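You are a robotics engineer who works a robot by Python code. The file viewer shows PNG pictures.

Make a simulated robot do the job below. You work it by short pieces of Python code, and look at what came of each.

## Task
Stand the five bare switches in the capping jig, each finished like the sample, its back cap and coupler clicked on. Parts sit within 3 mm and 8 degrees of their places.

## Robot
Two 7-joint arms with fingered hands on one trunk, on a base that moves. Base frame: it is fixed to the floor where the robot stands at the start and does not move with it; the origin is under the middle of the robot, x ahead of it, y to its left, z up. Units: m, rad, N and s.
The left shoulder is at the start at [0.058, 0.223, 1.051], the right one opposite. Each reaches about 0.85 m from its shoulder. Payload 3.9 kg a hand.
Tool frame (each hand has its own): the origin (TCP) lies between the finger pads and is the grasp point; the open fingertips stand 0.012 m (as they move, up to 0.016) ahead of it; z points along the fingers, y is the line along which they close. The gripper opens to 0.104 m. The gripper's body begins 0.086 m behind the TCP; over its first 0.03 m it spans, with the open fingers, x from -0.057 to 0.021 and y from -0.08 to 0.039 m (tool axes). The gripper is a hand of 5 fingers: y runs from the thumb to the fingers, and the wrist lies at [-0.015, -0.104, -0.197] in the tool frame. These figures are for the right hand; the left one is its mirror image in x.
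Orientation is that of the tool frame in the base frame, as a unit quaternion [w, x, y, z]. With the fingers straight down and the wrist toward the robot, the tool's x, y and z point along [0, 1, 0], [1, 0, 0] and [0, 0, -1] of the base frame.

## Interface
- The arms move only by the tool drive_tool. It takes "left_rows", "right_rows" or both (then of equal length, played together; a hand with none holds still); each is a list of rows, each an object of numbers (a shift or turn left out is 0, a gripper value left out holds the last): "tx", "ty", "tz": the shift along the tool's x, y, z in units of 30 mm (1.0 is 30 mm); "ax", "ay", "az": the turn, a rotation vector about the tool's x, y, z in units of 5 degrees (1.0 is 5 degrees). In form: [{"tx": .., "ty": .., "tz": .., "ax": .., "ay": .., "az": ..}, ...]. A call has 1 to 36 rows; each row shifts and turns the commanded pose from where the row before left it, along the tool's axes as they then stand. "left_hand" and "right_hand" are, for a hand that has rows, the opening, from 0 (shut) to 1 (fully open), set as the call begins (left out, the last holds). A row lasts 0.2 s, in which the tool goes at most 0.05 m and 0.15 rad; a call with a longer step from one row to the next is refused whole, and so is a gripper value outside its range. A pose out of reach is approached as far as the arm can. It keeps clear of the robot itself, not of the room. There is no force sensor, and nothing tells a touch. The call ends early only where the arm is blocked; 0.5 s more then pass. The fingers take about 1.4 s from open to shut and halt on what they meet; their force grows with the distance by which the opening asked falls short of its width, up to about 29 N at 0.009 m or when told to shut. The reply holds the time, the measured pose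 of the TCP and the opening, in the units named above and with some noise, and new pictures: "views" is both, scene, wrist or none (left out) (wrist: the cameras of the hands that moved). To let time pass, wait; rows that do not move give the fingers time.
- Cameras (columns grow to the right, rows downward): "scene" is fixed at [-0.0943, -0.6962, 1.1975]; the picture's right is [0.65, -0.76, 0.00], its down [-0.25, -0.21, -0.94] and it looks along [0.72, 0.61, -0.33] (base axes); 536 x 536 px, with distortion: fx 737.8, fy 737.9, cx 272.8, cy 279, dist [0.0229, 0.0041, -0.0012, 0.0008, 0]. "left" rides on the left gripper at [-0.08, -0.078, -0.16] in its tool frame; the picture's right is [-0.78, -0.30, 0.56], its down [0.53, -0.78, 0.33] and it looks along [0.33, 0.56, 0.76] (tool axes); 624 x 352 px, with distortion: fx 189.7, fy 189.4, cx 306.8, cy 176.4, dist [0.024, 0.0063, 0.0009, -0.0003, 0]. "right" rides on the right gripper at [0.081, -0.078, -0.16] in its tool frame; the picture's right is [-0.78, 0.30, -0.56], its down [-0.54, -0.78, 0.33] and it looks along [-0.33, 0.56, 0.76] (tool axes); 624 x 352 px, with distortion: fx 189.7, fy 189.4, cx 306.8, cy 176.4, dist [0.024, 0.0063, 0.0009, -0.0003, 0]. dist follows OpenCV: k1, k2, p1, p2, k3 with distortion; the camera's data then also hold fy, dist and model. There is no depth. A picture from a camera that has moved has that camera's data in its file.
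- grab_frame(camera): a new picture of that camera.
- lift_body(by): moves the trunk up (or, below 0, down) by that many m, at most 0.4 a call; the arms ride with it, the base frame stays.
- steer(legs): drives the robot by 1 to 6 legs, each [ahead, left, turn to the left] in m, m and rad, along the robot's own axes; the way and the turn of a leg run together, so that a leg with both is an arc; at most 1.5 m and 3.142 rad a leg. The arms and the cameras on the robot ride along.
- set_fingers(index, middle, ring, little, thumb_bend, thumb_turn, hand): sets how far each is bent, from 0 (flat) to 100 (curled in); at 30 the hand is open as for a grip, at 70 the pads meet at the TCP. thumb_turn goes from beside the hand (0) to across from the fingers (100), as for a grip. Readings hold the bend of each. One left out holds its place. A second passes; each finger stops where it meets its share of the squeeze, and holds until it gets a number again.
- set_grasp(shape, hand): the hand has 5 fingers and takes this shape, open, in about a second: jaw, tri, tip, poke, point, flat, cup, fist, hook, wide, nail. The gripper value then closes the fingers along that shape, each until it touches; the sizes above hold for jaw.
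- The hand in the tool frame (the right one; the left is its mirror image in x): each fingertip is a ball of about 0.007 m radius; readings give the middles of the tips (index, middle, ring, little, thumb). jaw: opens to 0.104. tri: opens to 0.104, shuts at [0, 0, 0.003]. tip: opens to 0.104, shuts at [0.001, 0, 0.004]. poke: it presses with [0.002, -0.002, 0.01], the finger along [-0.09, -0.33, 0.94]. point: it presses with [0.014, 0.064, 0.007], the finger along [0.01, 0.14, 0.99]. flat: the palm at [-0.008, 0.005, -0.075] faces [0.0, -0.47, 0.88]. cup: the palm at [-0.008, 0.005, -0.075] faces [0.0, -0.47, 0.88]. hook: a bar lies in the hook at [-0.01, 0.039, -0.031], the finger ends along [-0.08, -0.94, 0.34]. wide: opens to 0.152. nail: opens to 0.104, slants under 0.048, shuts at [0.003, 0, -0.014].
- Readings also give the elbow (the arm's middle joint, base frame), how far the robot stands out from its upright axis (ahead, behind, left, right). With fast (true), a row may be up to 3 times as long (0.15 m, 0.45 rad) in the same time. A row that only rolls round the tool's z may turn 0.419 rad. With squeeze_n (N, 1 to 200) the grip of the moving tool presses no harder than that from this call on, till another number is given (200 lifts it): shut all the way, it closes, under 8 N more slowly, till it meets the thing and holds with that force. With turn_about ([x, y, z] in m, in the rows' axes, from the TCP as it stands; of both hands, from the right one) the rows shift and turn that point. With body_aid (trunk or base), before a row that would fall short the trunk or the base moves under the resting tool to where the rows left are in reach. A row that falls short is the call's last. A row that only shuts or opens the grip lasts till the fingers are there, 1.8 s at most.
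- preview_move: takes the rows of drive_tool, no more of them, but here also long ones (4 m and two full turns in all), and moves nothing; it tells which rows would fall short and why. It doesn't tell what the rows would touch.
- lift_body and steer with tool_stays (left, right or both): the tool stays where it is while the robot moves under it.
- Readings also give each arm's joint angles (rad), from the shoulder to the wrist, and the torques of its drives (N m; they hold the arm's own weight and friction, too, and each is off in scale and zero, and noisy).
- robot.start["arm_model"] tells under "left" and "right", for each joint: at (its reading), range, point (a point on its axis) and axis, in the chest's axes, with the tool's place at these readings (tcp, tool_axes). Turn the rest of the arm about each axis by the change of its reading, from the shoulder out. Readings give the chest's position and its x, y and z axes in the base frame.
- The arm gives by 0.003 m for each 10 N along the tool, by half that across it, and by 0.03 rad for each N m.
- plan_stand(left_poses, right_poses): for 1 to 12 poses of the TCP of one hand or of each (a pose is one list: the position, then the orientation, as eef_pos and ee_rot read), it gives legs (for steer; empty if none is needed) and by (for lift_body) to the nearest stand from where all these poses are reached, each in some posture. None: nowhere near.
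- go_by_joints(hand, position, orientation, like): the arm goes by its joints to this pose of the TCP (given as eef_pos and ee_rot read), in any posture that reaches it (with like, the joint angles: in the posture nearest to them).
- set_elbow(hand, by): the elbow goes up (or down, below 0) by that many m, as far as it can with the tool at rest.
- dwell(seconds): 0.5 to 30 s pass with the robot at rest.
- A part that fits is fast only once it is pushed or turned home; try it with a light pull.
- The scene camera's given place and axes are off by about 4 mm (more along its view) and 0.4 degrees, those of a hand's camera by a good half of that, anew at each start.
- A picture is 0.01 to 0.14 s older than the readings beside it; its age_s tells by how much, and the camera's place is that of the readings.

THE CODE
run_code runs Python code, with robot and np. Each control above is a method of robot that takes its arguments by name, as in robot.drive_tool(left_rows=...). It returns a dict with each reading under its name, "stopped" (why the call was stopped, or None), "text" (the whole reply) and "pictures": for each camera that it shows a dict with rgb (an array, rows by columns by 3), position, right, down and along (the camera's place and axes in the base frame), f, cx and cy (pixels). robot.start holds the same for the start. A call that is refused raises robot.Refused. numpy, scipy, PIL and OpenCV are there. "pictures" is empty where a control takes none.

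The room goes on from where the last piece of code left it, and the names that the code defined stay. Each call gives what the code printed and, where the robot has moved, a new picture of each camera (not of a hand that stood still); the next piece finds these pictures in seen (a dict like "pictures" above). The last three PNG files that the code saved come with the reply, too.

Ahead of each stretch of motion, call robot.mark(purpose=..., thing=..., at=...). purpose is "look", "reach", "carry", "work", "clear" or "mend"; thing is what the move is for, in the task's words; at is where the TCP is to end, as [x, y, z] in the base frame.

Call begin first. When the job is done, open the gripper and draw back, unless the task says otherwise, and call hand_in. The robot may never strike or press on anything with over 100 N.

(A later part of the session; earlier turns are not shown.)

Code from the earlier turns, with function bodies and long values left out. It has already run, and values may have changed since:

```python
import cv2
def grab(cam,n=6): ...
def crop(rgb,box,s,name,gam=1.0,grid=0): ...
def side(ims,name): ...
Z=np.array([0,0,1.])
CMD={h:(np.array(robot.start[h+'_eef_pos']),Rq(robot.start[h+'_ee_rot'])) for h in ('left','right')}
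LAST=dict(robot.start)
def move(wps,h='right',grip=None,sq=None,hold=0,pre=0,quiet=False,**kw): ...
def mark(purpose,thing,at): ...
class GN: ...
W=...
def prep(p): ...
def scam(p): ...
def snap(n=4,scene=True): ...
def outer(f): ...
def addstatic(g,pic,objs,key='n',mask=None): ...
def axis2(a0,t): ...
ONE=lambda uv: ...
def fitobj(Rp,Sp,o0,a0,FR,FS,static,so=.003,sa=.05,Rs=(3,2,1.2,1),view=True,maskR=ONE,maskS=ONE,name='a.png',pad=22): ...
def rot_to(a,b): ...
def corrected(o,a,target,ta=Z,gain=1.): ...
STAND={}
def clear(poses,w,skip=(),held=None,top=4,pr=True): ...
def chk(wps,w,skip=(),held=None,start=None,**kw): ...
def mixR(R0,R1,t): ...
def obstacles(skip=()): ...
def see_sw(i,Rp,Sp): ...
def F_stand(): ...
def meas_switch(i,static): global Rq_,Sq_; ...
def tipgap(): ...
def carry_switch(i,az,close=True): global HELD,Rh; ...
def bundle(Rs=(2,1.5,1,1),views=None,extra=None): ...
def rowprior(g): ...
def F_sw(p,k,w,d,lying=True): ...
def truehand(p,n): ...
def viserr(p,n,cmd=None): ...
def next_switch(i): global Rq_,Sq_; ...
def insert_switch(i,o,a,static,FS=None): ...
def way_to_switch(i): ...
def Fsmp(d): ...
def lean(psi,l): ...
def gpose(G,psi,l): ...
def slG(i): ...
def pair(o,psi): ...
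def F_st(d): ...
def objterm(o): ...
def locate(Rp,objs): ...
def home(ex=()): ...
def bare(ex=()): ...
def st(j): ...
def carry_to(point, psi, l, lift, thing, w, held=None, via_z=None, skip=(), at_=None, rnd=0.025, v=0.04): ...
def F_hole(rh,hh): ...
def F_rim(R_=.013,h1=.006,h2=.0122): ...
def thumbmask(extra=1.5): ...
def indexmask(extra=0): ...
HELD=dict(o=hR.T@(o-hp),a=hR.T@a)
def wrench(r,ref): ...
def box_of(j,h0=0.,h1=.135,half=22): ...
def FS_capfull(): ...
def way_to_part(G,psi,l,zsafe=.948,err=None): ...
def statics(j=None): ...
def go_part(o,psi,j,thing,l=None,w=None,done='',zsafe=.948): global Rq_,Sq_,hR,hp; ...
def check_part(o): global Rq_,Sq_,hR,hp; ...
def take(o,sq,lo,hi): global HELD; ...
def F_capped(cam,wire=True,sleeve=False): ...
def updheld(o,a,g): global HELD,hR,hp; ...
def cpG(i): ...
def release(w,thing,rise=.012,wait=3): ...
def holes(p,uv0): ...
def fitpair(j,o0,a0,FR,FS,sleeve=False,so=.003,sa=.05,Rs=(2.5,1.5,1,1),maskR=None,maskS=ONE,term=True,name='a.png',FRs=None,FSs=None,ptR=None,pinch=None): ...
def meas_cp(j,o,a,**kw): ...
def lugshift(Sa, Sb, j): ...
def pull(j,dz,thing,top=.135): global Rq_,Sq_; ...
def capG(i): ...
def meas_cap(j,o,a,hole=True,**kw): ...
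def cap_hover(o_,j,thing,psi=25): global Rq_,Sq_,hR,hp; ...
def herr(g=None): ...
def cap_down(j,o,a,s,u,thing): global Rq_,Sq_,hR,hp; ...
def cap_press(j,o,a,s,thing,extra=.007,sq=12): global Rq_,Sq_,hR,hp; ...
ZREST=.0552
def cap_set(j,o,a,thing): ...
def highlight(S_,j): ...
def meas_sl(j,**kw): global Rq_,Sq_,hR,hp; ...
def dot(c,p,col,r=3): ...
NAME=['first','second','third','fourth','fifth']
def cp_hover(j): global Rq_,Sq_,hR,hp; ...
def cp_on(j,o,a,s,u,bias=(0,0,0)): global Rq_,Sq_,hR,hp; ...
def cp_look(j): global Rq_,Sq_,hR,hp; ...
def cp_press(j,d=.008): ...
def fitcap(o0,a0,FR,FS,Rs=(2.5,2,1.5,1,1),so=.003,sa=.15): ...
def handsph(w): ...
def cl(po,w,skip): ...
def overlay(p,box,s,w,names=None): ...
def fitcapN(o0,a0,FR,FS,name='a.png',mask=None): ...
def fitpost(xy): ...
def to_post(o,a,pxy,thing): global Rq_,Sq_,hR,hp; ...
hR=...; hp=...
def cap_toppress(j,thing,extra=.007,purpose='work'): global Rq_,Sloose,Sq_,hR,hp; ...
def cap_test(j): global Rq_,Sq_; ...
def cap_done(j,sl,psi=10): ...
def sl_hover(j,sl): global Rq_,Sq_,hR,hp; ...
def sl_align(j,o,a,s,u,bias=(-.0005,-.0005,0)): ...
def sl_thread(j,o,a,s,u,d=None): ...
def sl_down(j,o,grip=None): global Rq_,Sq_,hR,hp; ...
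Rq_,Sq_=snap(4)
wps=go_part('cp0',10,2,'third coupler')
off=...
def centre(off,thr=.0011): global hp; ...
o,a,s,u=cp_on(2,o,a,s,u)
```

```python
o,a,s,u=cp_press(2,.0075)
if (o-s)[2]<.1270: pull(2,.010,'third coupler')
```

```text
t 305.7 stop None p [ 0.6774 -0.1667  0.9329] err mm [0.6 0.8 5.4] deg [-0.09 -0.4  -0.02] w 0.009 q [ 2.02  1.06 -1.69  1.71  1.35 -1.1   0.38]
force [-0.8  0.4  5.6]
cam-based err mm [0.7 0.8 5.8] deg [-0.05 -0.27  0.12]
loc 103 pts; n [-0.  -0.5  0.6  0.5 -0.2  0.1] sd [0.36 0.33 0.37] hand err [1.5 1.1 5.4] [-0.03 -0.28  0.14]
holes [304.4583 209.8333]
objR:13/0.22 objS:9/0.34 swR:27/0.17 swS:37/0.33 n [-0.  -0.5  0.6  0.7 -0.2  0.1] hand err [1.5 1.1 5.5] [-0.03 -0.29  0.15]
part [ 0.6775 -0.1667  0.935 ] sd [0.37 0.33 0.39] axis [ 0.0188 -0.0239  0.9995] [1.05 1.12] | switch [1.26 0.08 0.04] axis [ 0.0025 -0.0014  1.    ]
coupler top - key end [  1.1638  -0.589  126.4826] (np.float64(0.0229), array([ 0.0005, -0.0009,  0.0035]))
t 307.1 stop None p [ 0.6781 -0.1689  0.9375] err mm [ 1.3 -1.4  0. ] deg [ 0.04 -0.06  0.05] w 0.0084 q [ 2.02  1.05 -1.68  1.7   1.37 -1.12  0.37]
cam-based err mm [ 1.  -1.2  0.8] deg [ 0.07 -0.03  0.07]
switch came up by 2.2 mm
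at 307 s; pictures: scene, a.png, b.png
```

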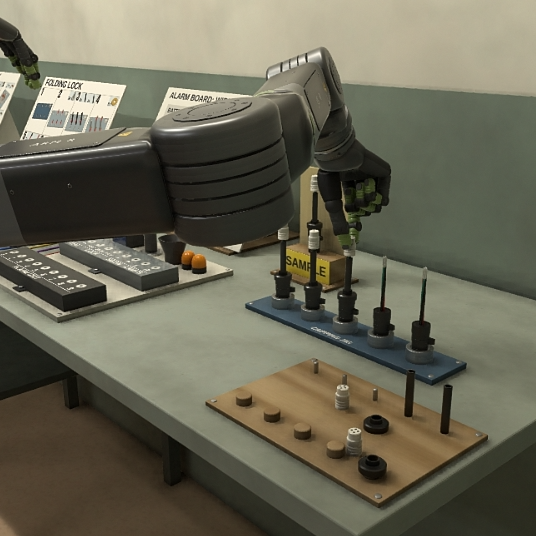

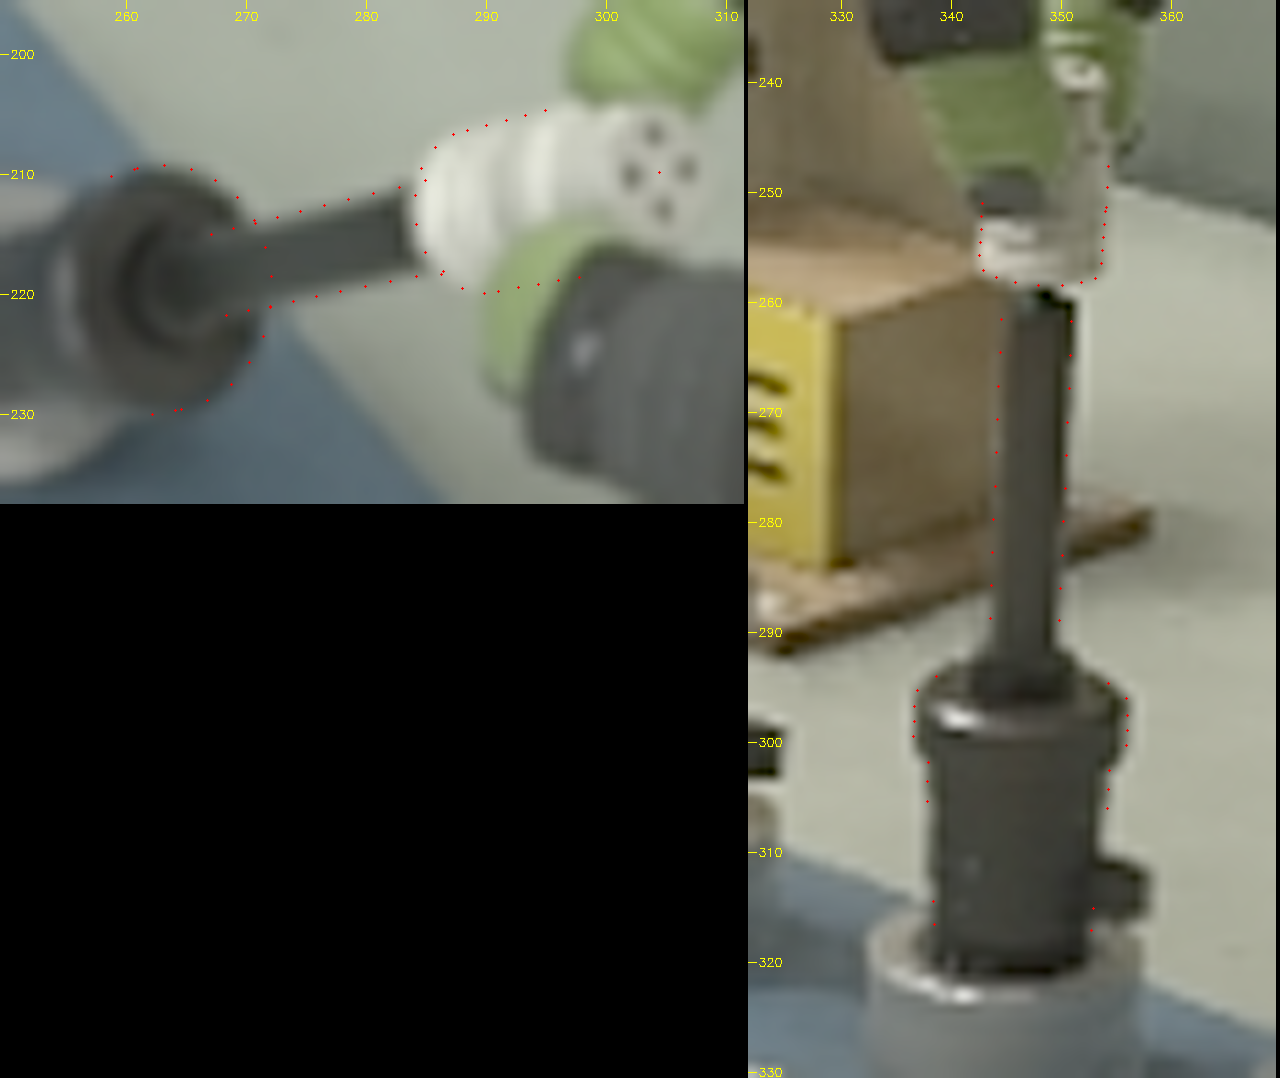

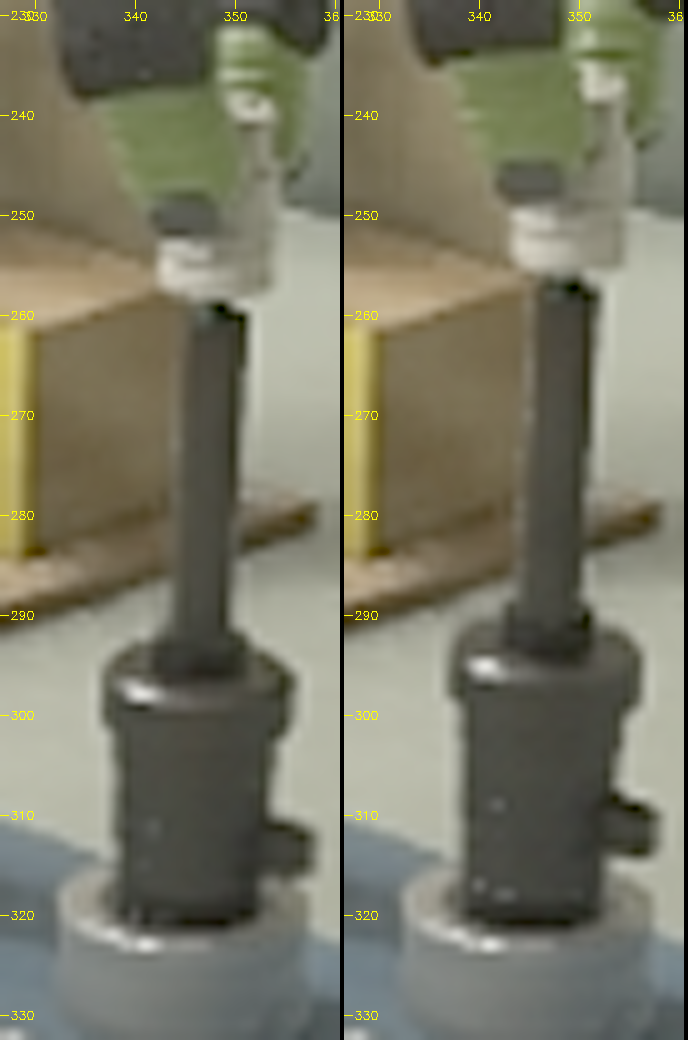

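```python
def cp_done(j,dz=.0042):
    p,R=CMD['right']; mark('work',NAME[j]+' coupler',p-[0,0,dz])
    move([(p-[0,0,dz],R)],v=.004,quiet=True)
    STAND[j]='cp'
    release(.035,NAME[j]+' coupler',rise=.02)
cp_done(2,.004)
wps=go_part('cap4',10,3,'fourth back cap',zsafe=.96)
if wps:
    move(wps,rnd=.015); off=check_part('cap4')
```

```text
clear mm: cp3-ixT 16.0 @82, st2-ixT 25.3 @4, post-ixT 30.4 @84, cap3-ixD 37.6 @84 of 85
13 rows: every row is in reach
right fingertips at the last pose, as now bent (base frame): [[0.438, -0.375, 0.814], [0.413, -0.399, 0.864], [0.413, -0.416, 0.869], [0.414, -0.428, 0.874], [0.389, -0.385, 0.816]]
t 314.8 stop None p [ 0.4159 -0.38    0.8194] err mm [1.6 2.1 0.6] deg [ 0.1  -0.02 -0.39] w 0.0325 q [ 2.    1.89 -1.86  1.64  1.98 -1.08 -0.6 ]
cam-based err mm [ 0.1  1.6 -0.3] deg [-0.06 -0.02 -0.3 ]
loc 105 pts; n [-0.2 -1.  -0.   0.9 -0.  -0.5] sd [0.28 0.26 0.43] hand err [0.8 2.4 0.1] [-0.06 -0.05 -0.26]
part - pinch (tool mm) [-1.6 -2.1 -1. ] gap 0.0501 elbow [0.0444, -0.3208, 1.0229]
at 315 s; pictures: scene, right, a.png
```

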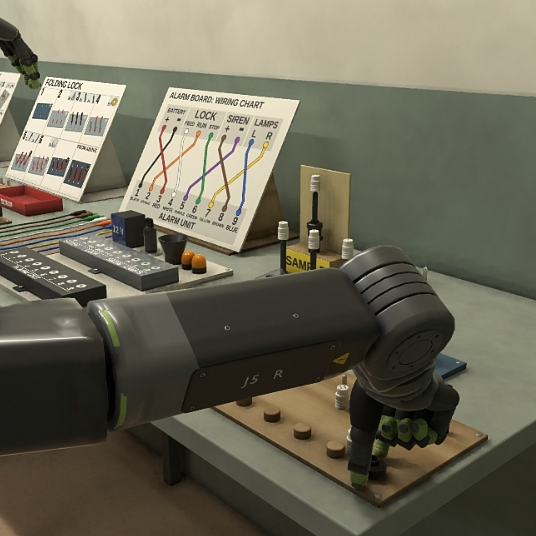

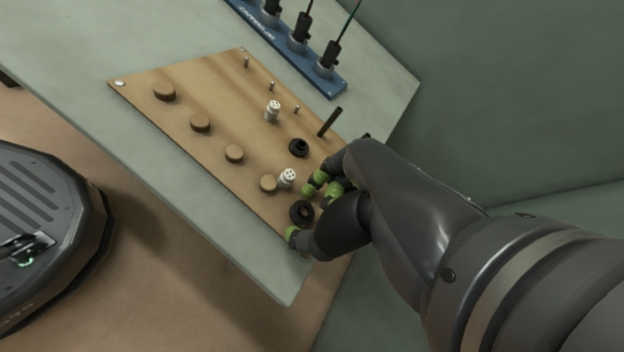

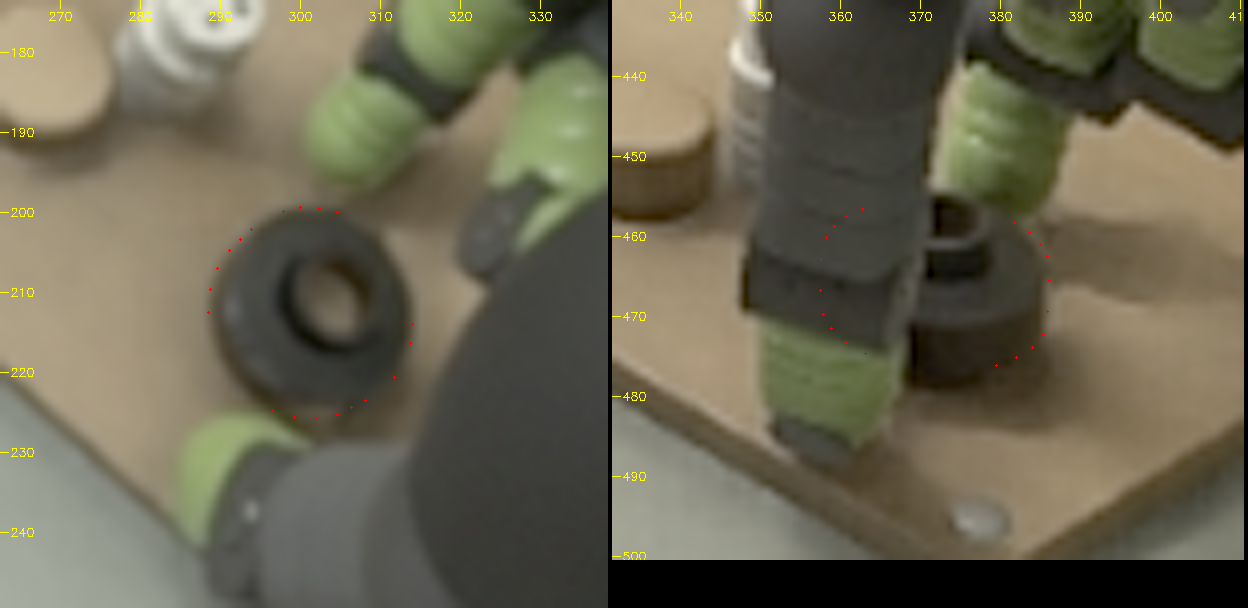

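```python
j=3
centre(off*[1,.8,1])
if take('cap4',8,.033,.041):
    res=cap_hover('cap4',3,'fourth back cap')
    if res: o,a,s,u=res
```

```text
t 316.7 stop None p [ 0.4143 -0.3831  0.8209] err mm [1.4 0.8 2.1] deg [-0.07  0.11 -0.13] w 0.0192 q [ 2.    1.89 -1.85  1.63  1.99 -1.09 -0.61]
tips 0.036000000000000004 [ 0.0007 -0.0009  0.0034] [0.001, 0.0171, 0.0039] [0.0004, -0.0189, 0.0029]
clear mm: st3-held 6.4 @73, cp3-ixT 18.2 @0, post-ixT 33.6 @0, st2-ixT 39.1 @73 of 74
11 rows: every row is in reach
right fingertips at the last pose, as now bent (base frame): [[0.683, -0.219, 0.94], [0.673, -0.245, 0.993], [0.677, -0.262, 0.999], [0.681, -0.273, 1.003], [0.651, -0.235, 0.94]]
t 319.4 stop None p [ 0.6696 -0.2286  0.9416] err mm [ 1.2 -0.7 -1.1] deg [-0.03 -0.1   0.16] w 0.0202 q [ 1.96  1.08 -1.66  1.26  2.03 -1.17 -0.38]
cam-based err mm [ 0.3 -0.5 -1.4] deg [-0.07 -0.17  0.03]
loc 61 pts; n [ 0.7 -0.6  0.6  0.7  0.8 -0.3] sd [0.37 0.38 0.49] hand err [ 1.6 -0.5 -1.3] [-0.08 -0.22  0.04]
[0.0014, 0.0165, 0.0047] [0.0004, -0.0189, 0.0029] [0.2954, -0.3148, 1.0895]
objR:35/0.17 objS:13/0.24 swR:14/0.23 swS:35/0.17 n [ 0.7 -0.6  0.4  0.7  1.1 -0.5] hand err [ 1.5 -0.5 -1. ] [-0.1  -0.24  0.04]
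part [ 0.6667 -0.2281  0.9451] sd [0.36 0.28 0.37] axis [-0.0626 -0.0187  0.9979] [1.33 1.38] | switch [-0.01  0.   -0.04] axis [-0.0001  0.      1.    ]
cap - tip (mm) [-0.0404 -0.2102  7.7456]
in hand {'o': array([ 0.0022, -0.0027, -0.0032]), 'a': array([ 0.1783, -0.0608, -0.9821])}
at 319 s; pictures: scene, right, a.png
```

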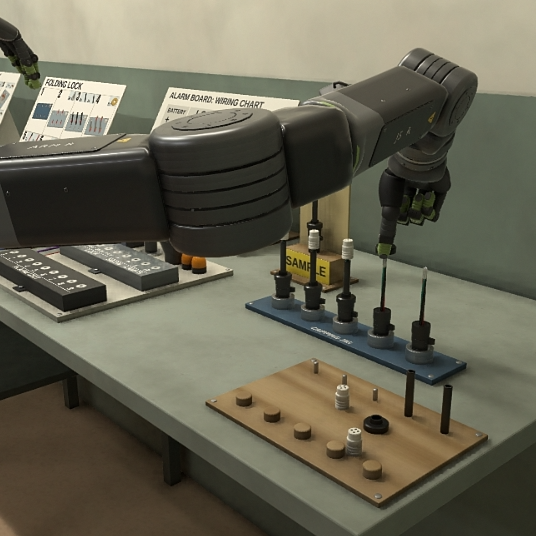

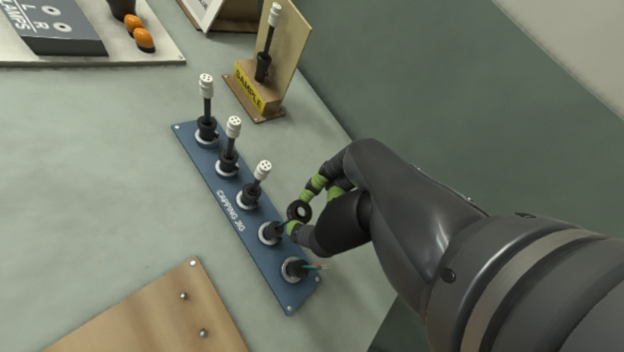

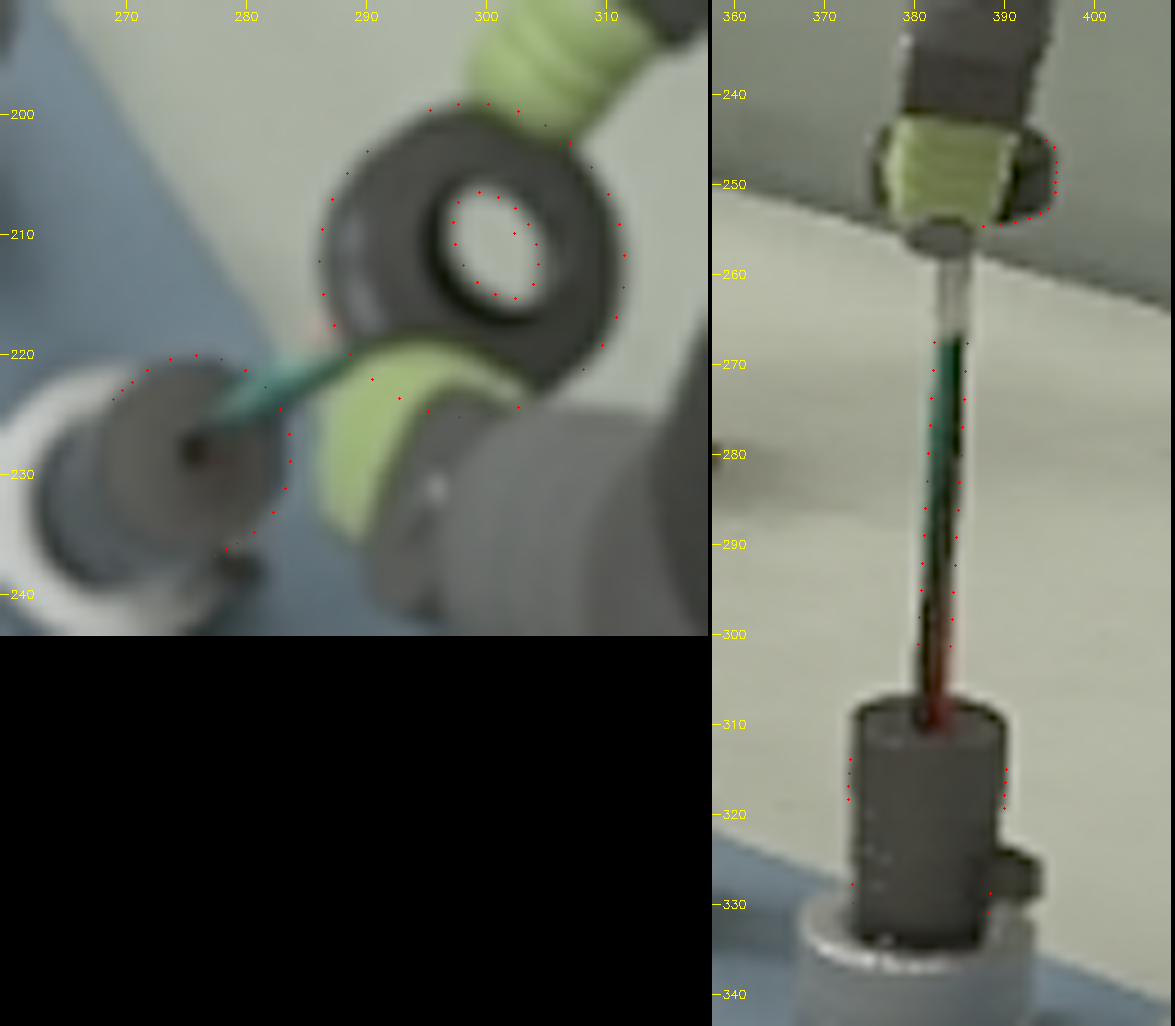

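```python
res=cap_down(3,o,a,s,u,'fourth back cap')
if res: o,a,s,u=res
```

```text
clear mm: st4-lD 17.2 @12, ring3-ixT 33.1 @16, st2-ixT 35.2 @16, table-ixT 47.8 @16 of 17
t 321.6 stop None p [ 0.6729 -0.2279  0.8679] err mm [3.6 0.6 0.3] deg [-0.2  -0.22  0.07] w 0.0202 q [ 1.86  1.08 -1.72  1.27  2.04 -1.04 -0.43]
cam-based err mm [ 2.1 -0.2  0.4] deg [-0.1  -0.16  0.11]
loc 66 pts; n [-0.3 -1.1  1.1  0.9 -0.3  0. ] sd [0.31 0.29 0.37] hand err [ 3.2  1.1 -0.2] [-0.05 -0.18  0.13]
objR:17/0.31 objS:10/0.15 swR:15/0.33 swS:11/0.18 n [-0.3 -1.2  1.   1.  -0.4 -0.1] hand err [ 3.1  1.1 -0.1] [-0.05 -0.18  0.14]
part [ 0.6697 -0.227   0.8709] sd [0.37 0.26 0.38] axis [-0.0306 -0.0102  0.9995] [1.09 1.09] | switch [-0.04 -0.09 -0.  ] axis [-0.0001 -0.0006  1.    ]
skirt - switch (mm) [ 2.7792  0.979  50.2193]
at 322 s; pictures: scene, right, a.png
```

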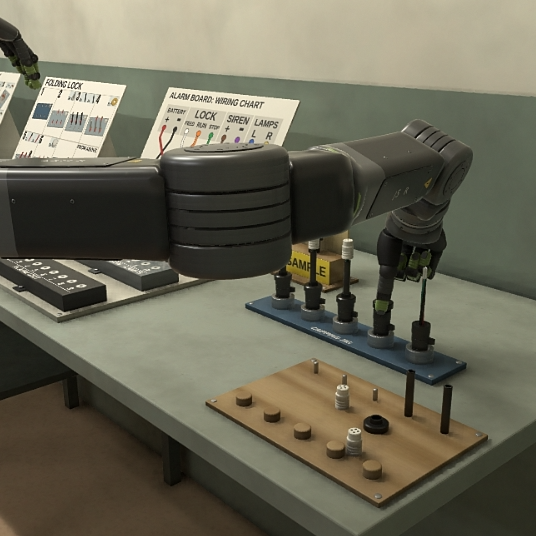

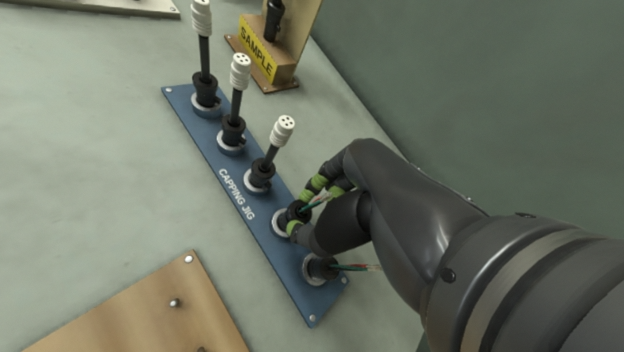

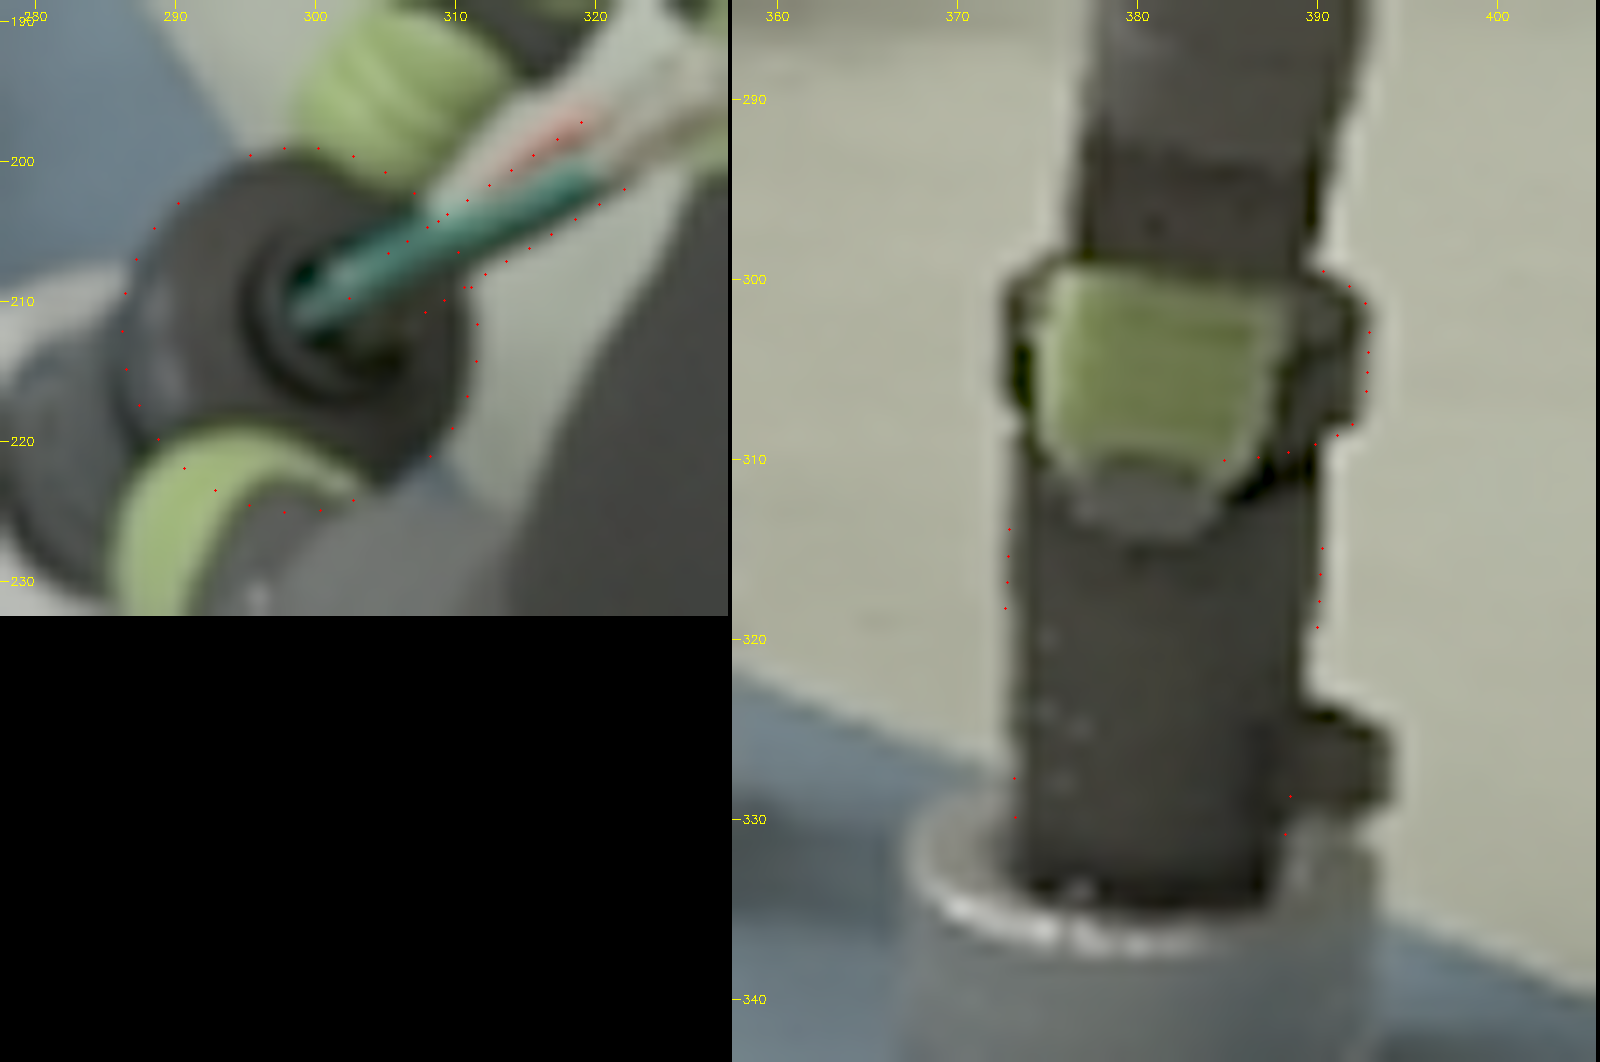

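```python
def cap_centre(j,o,a,s,h=.0485):
    global Rq_,Sq_,hp,hR
    updheld(o,a,fitpair.g); ob=o-a*.0122
    pc,Rc_=corrected(ob,a,np.r_[st(j)[:2],st(j)[2]+h],gain=.6); move([(pc,Rc_)],v=.003)
    Rq_,Sq_=snap(5); hp,hR=locate(Rq_,home()+bare([j])+['ring%d'%k for k in range(5) if k>=j-1])
    o,a,s,u=meas_cap(j,hp+hR@HELD['o'],hR@HELD['a'],hole=False,sa=.02,so=.001)
    print('skirt - switch (mm)',((o-a*.0122)-s)*1000); return o,a,s,u
o,a,s,u=cap_centre(3,o,a,s)
```

```text
in hand {'o': array([ 0.0021, -0.0024, -0.0029]), 'a': array([ 0.1786, -0.0612, -0.982 ])}
t 323.2 stop None p [ 0.667  -0.2279  0.868 ] err mm [0.3 1.4 2.1] deg [ 0.01 -0.22  0.09] w 0.0202 q [ 1.87  1.08 -1.72  1.27  2.04 -1.06 -0.41]
cam-based err mm [-0.5  1.1  1.1] deg [-0.05 -0.15  0.08]
loc 63 pts; n [ 0.3 -1.3  1.2  1.   0.2 -0. ] sd [0.32 0.29 0.38] hand err [1.1 2.  0.7] [-0.02 -0.19  0.1 ]
objR:17/0.35 objS:9/0.21 swR:20/0.44 swS:11/0.20 n [ 0.4 -1.2  1.1  1.2  0.3 -0.1] hand err [1.2 1.9 0.9] [-0.02 -0.2   0.11]
part [ 0.6655 -0.2271  0.8698] sd [0.39 0.27 0.42] axis [-0.0139 -0.0041  0.9999] [1.1 1.1] | switch [ 0.03 -0.08 -0.  ] axis [ 0.     -0.0001  1.    ]
skirt - switch (mm) [-1.6312  0.7717 49.1298]
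at 323 s; pictures: scene, right, a.png
```

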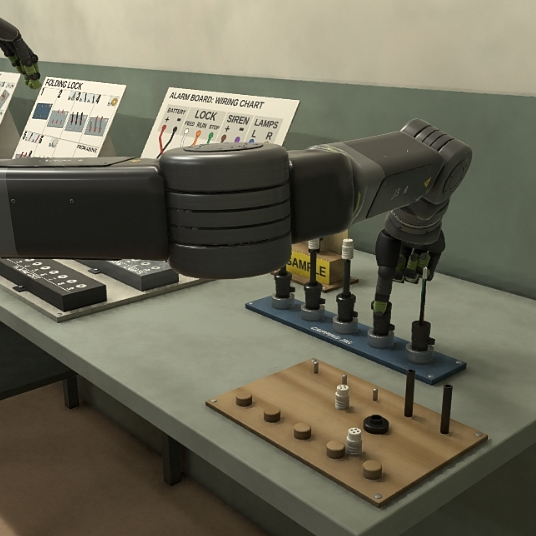

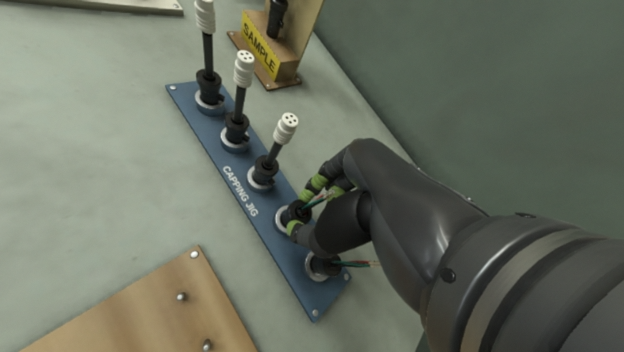

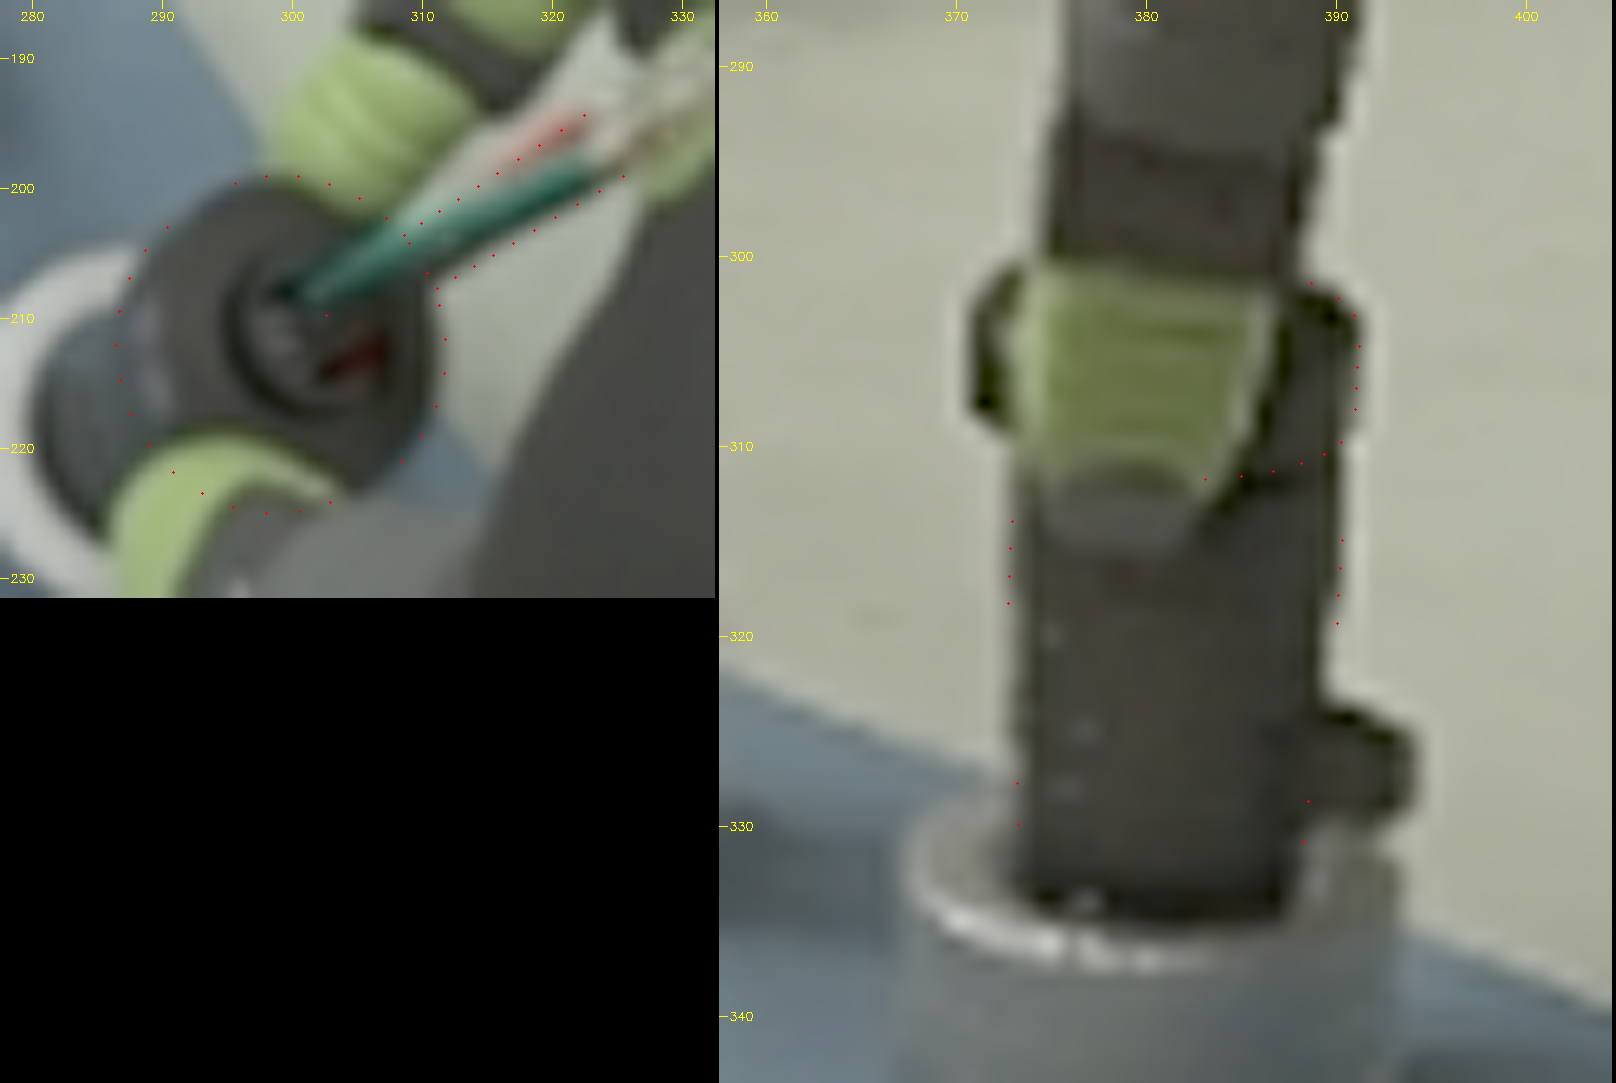

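```python
def cap_set2(j,o,a,s,k=.75):
    global Rq_,Sq_,hp,hR
    updheld(o,a,fitpair.g); ob=o-a*.0122; xy=ob[:2]+k*(st(j)[:2]-ob[:2])
    pc,Rc_=corrected(ob,a,np.r_[xy,ob[2]],gain=.5); pe=pc+[0,0,st(j)[2]+.0425-ob[2]]
    mark('carry',NAME[j]+' back cap',pe)
    move([(pc-[0,0,.0005],Rc_),(pe,Rc_)],v=.003,rnd=.001)
    Rq_,Sq_=snap(5); hp,hR=locate(Rq_,home()+bare([j])+['ring%d'%k for k in range(5) if k>=j-1])
    o,a,s,u=meas_cap(j,hp+hR@HELD['o'],hR@HELD['a'],hole=False,sa=.02,so=.001)
    print('skirt - switch (mm)',((o-a*.0122)-s)*1000); return o,a,s,u
o,a,s,u=cap_set2(3,o,a,s)
```

```text
in hand {'o': array([ 0.0017, -0.0021, -0.0026]), 'a': array([ 0.1795, -0.0621, -0.9818])}
t 324.2 stop None p [ 0.6685 -0.2296  0.8612] err mm [0.6 0.2 1.9] deg [-0.18 -0.02  0.06] w 0.0216 q [ 1.86  1.07 -1.72  1.26  2.03 -1.06 -0.42]
cam-based err mm [ 0.5 -0.1  1.6] deg [-0.15 -0.17  0.01]
loc 61 pts; n [-0.6 -0.5  0.6  0.4 -0.6 -0.2] sd [0.31 0.28 0.37] hand err [0.7 0.9 1. ] [-0.12 -0.16  0.04]
objR:17/0.27 objS:10/0.14 swR:19/0.40 swS:11/0.24 n [-0.6 -0.6  0.5  0.4 -0.7 -0.3] hand err [0.7 0.9 1.1] [-0.12 -0.15  0.05]
part [ 0.6666 -0.228   0.8636] sd [0.39 0.28 0.39] axis [-0.0089 -0.0024  1.    ] [1.1  1.09] | switch [-0.6  -0.46 -0.  ] axis [-0.0006 -0.0017  1.    ]
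skirt - switch (mm) [ 0.024   0.1921 42.9463]
at 324 s; pictures: scene, right, a.png
```

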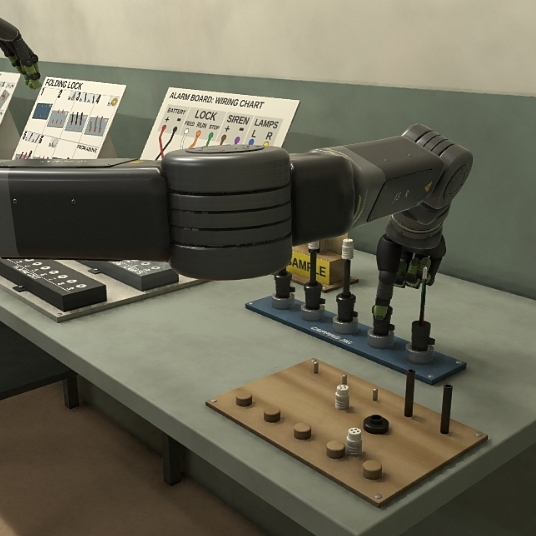

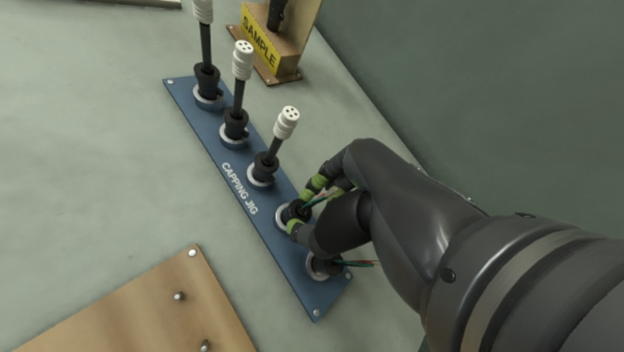

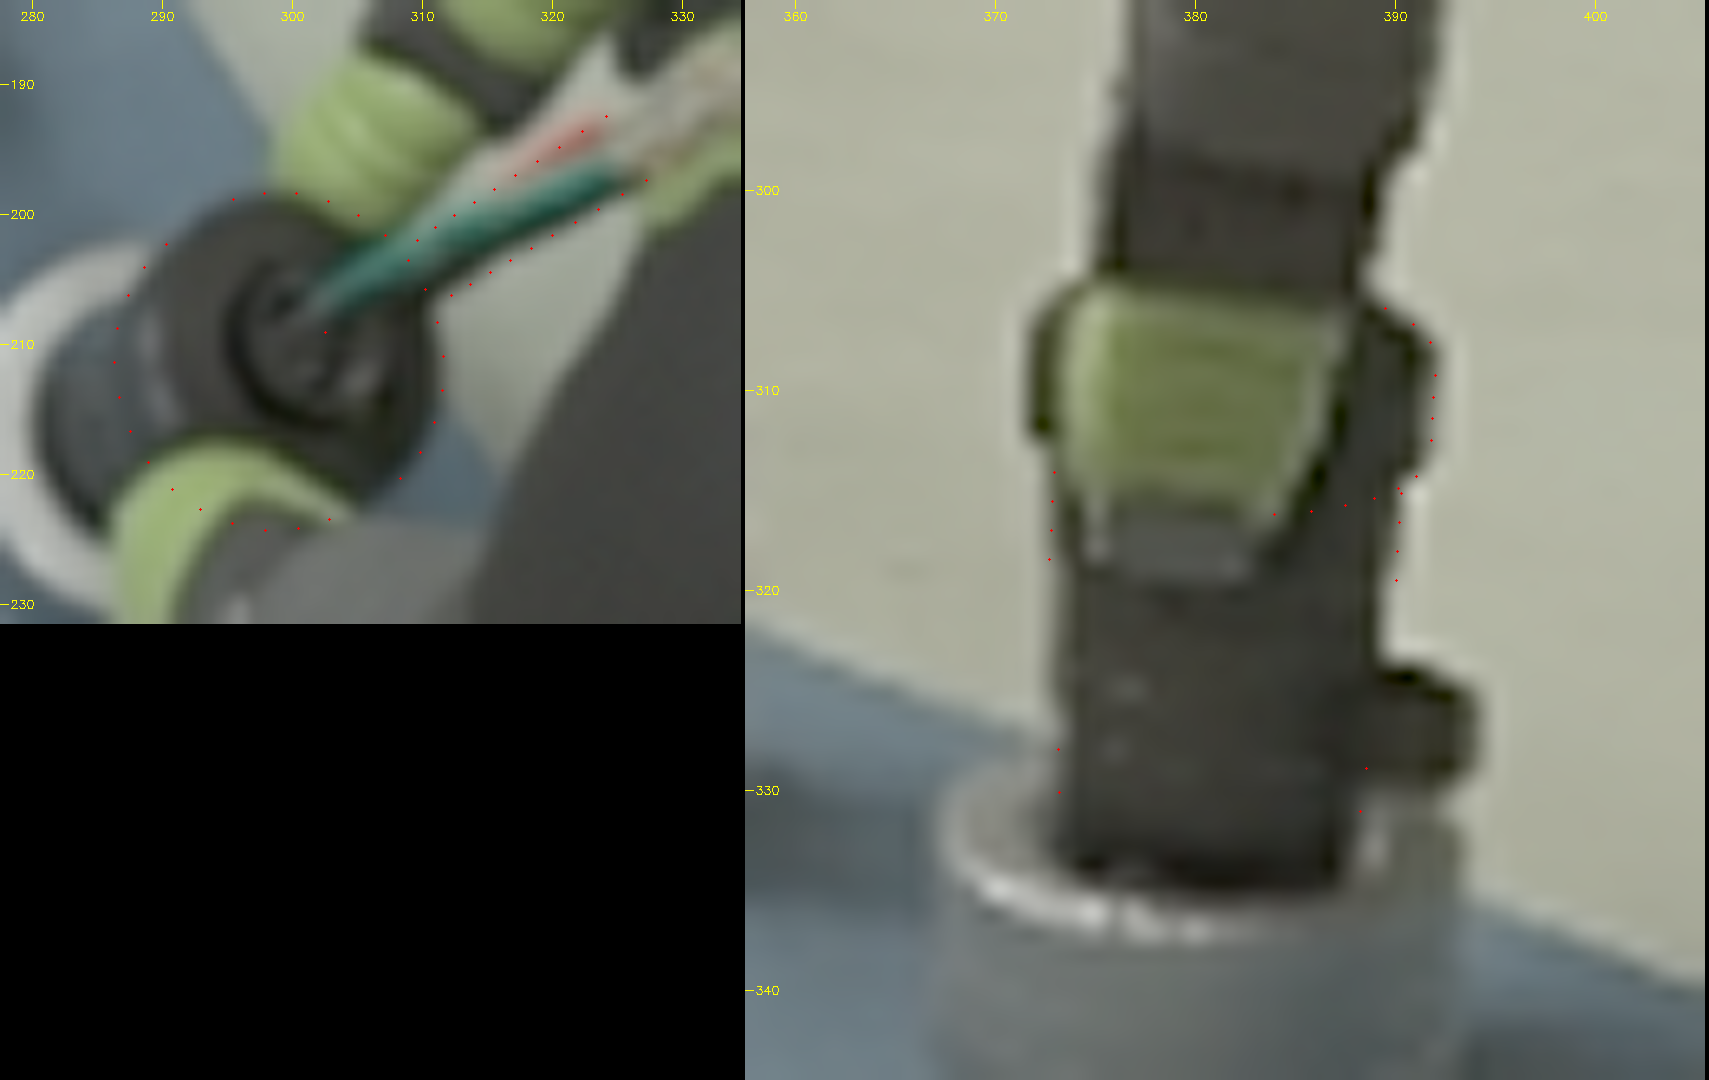

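```python
def cap_toppress(j,thing,extra=.0078,err=(-.0003,.0006)):
    global Rq_,Sq_,hp,hR,Sloose
    p,R=CMD['right']; top=st(j)+[0,0,ZREST]
    tgt=lambda dz: top+[0,0,dz]-R@np.array([.0005,-.0008,.003])-np.r_[err,0]
    end=tgt(-extra)-np.array([.33,.1,0])*(extra+.002)
    mark('work','press the '+thing+' home',end)
    move([(tgt(.0075),R)],grip=.032/.104,pre=3,v=.01,quiet=True)
    Sloose=prep(grab('scene',6)); ref=dict(LAST)
    move([(tgt(.002),R),(end,R)],grip=.008/.104,sq=6,pre=3,v=.003,hold=2,rnd=.001)
    print('force',wrench(LAST,ref),tipgap(),LAST['right_fingertips'][0],LAST['right_fingertips'][4])
    Rq_,Sq_=snap(6); hp,hR=locate(Rq_,home()+bare([j])+['ring%d'%k for k in range(5) if k>=j-1])
    print('ball - loose cap top',((hp+hR@tipgap()[1]-top)*1000).round(1))
    side([crop(Rq_['rgb'],(270,175,345,250),8,None,.55,10),crop(Sloose['rgb'],box_of(j,.02,.07,17),18,None,.55,10),crop(Sq_['rgb'],box_of(j,.02,.07,17),18,None,.55,10)],'a.png')
W['st3']=(W['st3']+s[:2])/2
cap_toppress(3,'fourth back cap',err=(.0005,.0008))
```

```text
t 330.1 stop None p [ 0.6686 -0.2282  0.8691] err mm [ 4.   2.1 10.5] deg [ 0.25 -1.24 -0.06] w 0.0119 q [ 1.85  1.08 -1.7   1.27  2.03 -1.05 -0.42]
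force [ 5.9  0.3 11.8] (np.float64(0.0223), array([ 0.0008, -0.0004,  0.0031])) [0.0011, 0.0107, 0.0042] [0.0004, -0.0116, 0.002]
cam-based err mm [ 2.9  1.9 10.5] deg [ 0.17 -1.22 -0.08]
loc 58 pts; n [-0.  -0.7  1.3  0.4 -0.2 -0.4] sd [0.33 0.3  0.41] hand err [4.  2.6 9.7] [ 0.17 -1.23 -0.05]
ball - loose cap top [0.5 1.2 1.8]
at 330 s; pictures: scene, right, a.png
```

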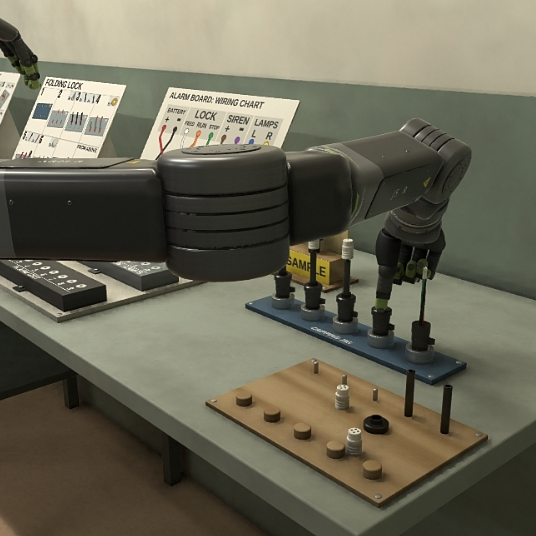

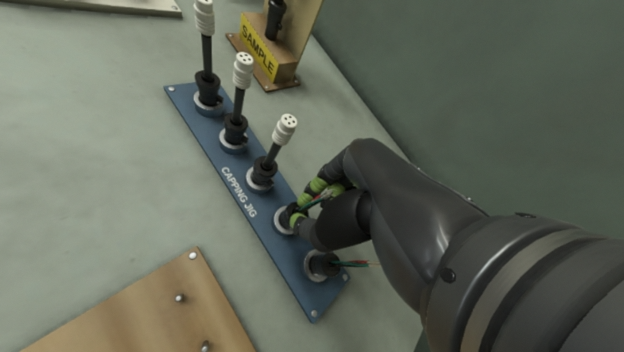

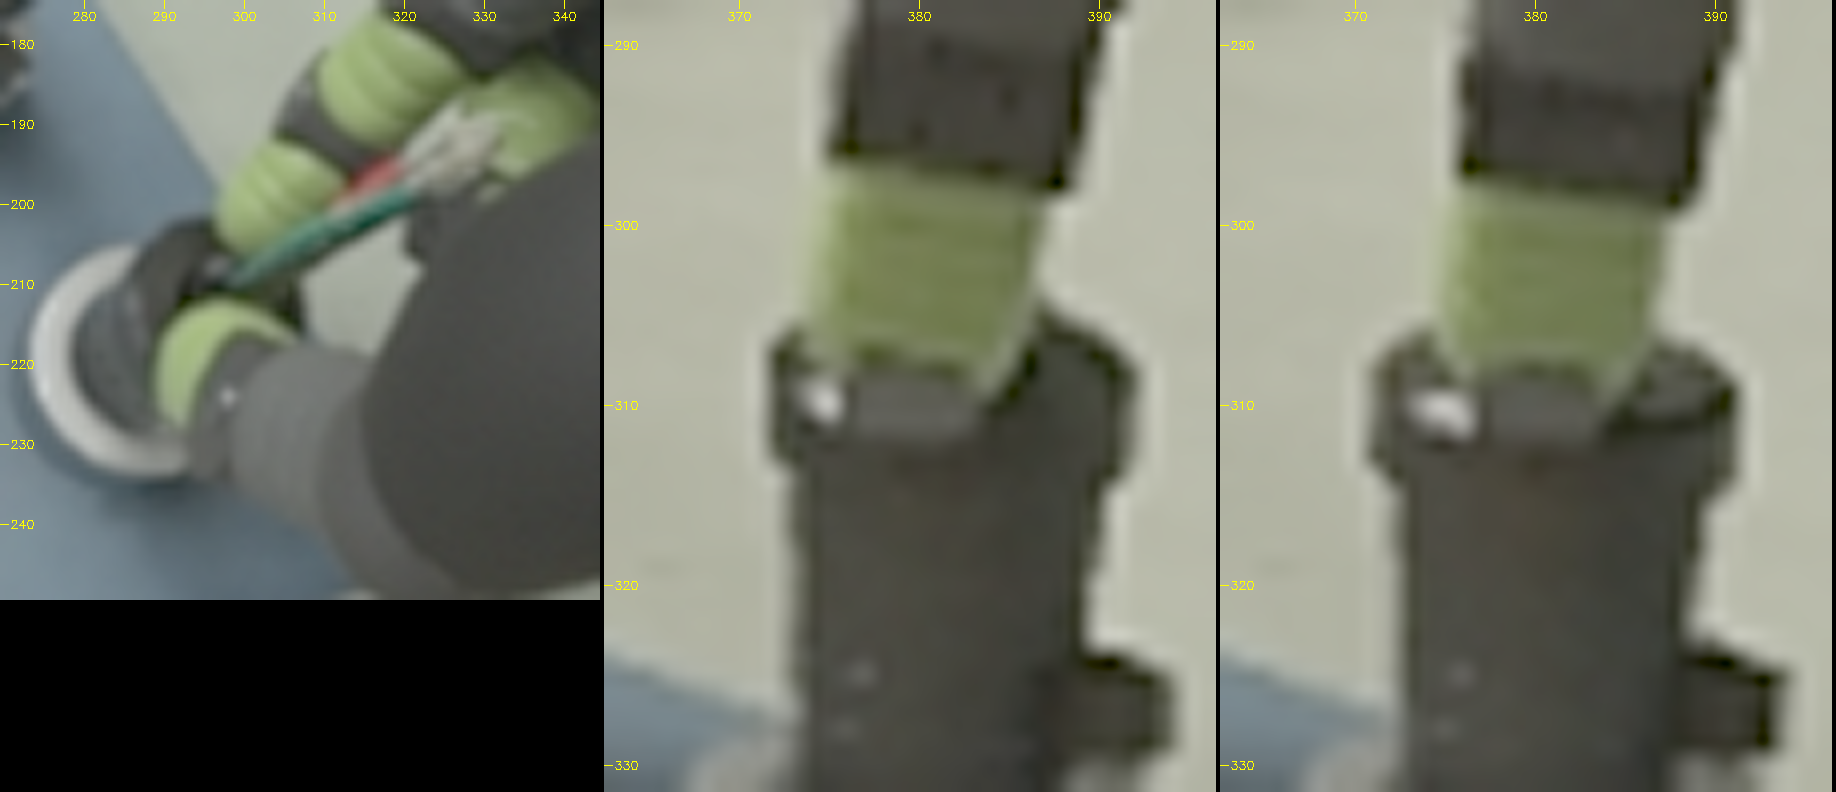

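```python
def capheight(S,j):
    # skirt bottom above the key end, from the rim's outline in the scene picture
    out=[]
    for sg in (1,-1):
        g=GN(); g.var('o',st(j)+[0,0,.042],[.0008,.0008,.002]); g.var('b',[0],.1)
        F=[('c',0,.0129,tuple(sorted((sg*1.05,sg*1.4))),4),('c',.0062,.0129,tuple(sorted((sg*1.8,sg*2.2))),4),('l',.0015,.0129,.0045,.0129,3)]
        g.edge(['o'],lambda o:(scam(S),o,Z,F),'S','b',mask=ONE); g.solve((1.5,1.2,1,1)); out.append(round((g.x['o'][2]-st(j)[2])*1000,2))
    return out
print('loose',capheight(Sloose,3),'pressed',capheight(Sq_,3))
for k in (0,1,2): print(k,capheight(Sq_,k))
def vshift(A,B,box):
    x0,y0,x1,y1=box; a=A['rgb'].astype(np.float32).mean(2); b=B['rgb'].astype(np.float32).mean(2); best=[]
    for dy in np.arange(-1,2.5,.05):
        for dx in np.arange(-1,1.01,.1):
            w=cv2.warpAffine(b[y0-5:y1+5,x0-5:x1+5],np.float32([[1,0,-dx],[0,1,-dy]]),(x1-x0+10,y1-y0+10),flags=cv2.INTER_CUBIC)[5:-5,5:-5]
            best.append((((w-a[y0:y1,x0:x1])**2).mean(),dx,dy))
    return np.round(min(best),2)
print(vshift(Sloose,Sq_,(369,306,375,318)),vshift(Sloose,Sq_,(388,305,395,319)),'lug',vshift(Sloose,Sq_,(388,320,397,331)))
```

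```text
loose [np.float64(42.82), np.float64(42.97)] pressed [np.float64(41.59), np.float64(41.75)]
0 [np.float64(41.78), np.float64(41.52)]
1 [np.float64(41.47), np.float64(41.76)]
2 [np.float64(41.7), np.float64(41.56)]
[106.96  -0.7    0.8 ] [55.58 -0.8   1.1 ] lug [98.34 -0.4  -0.3 ]
at 330 s; pictures: none, as the robot has not moved
```

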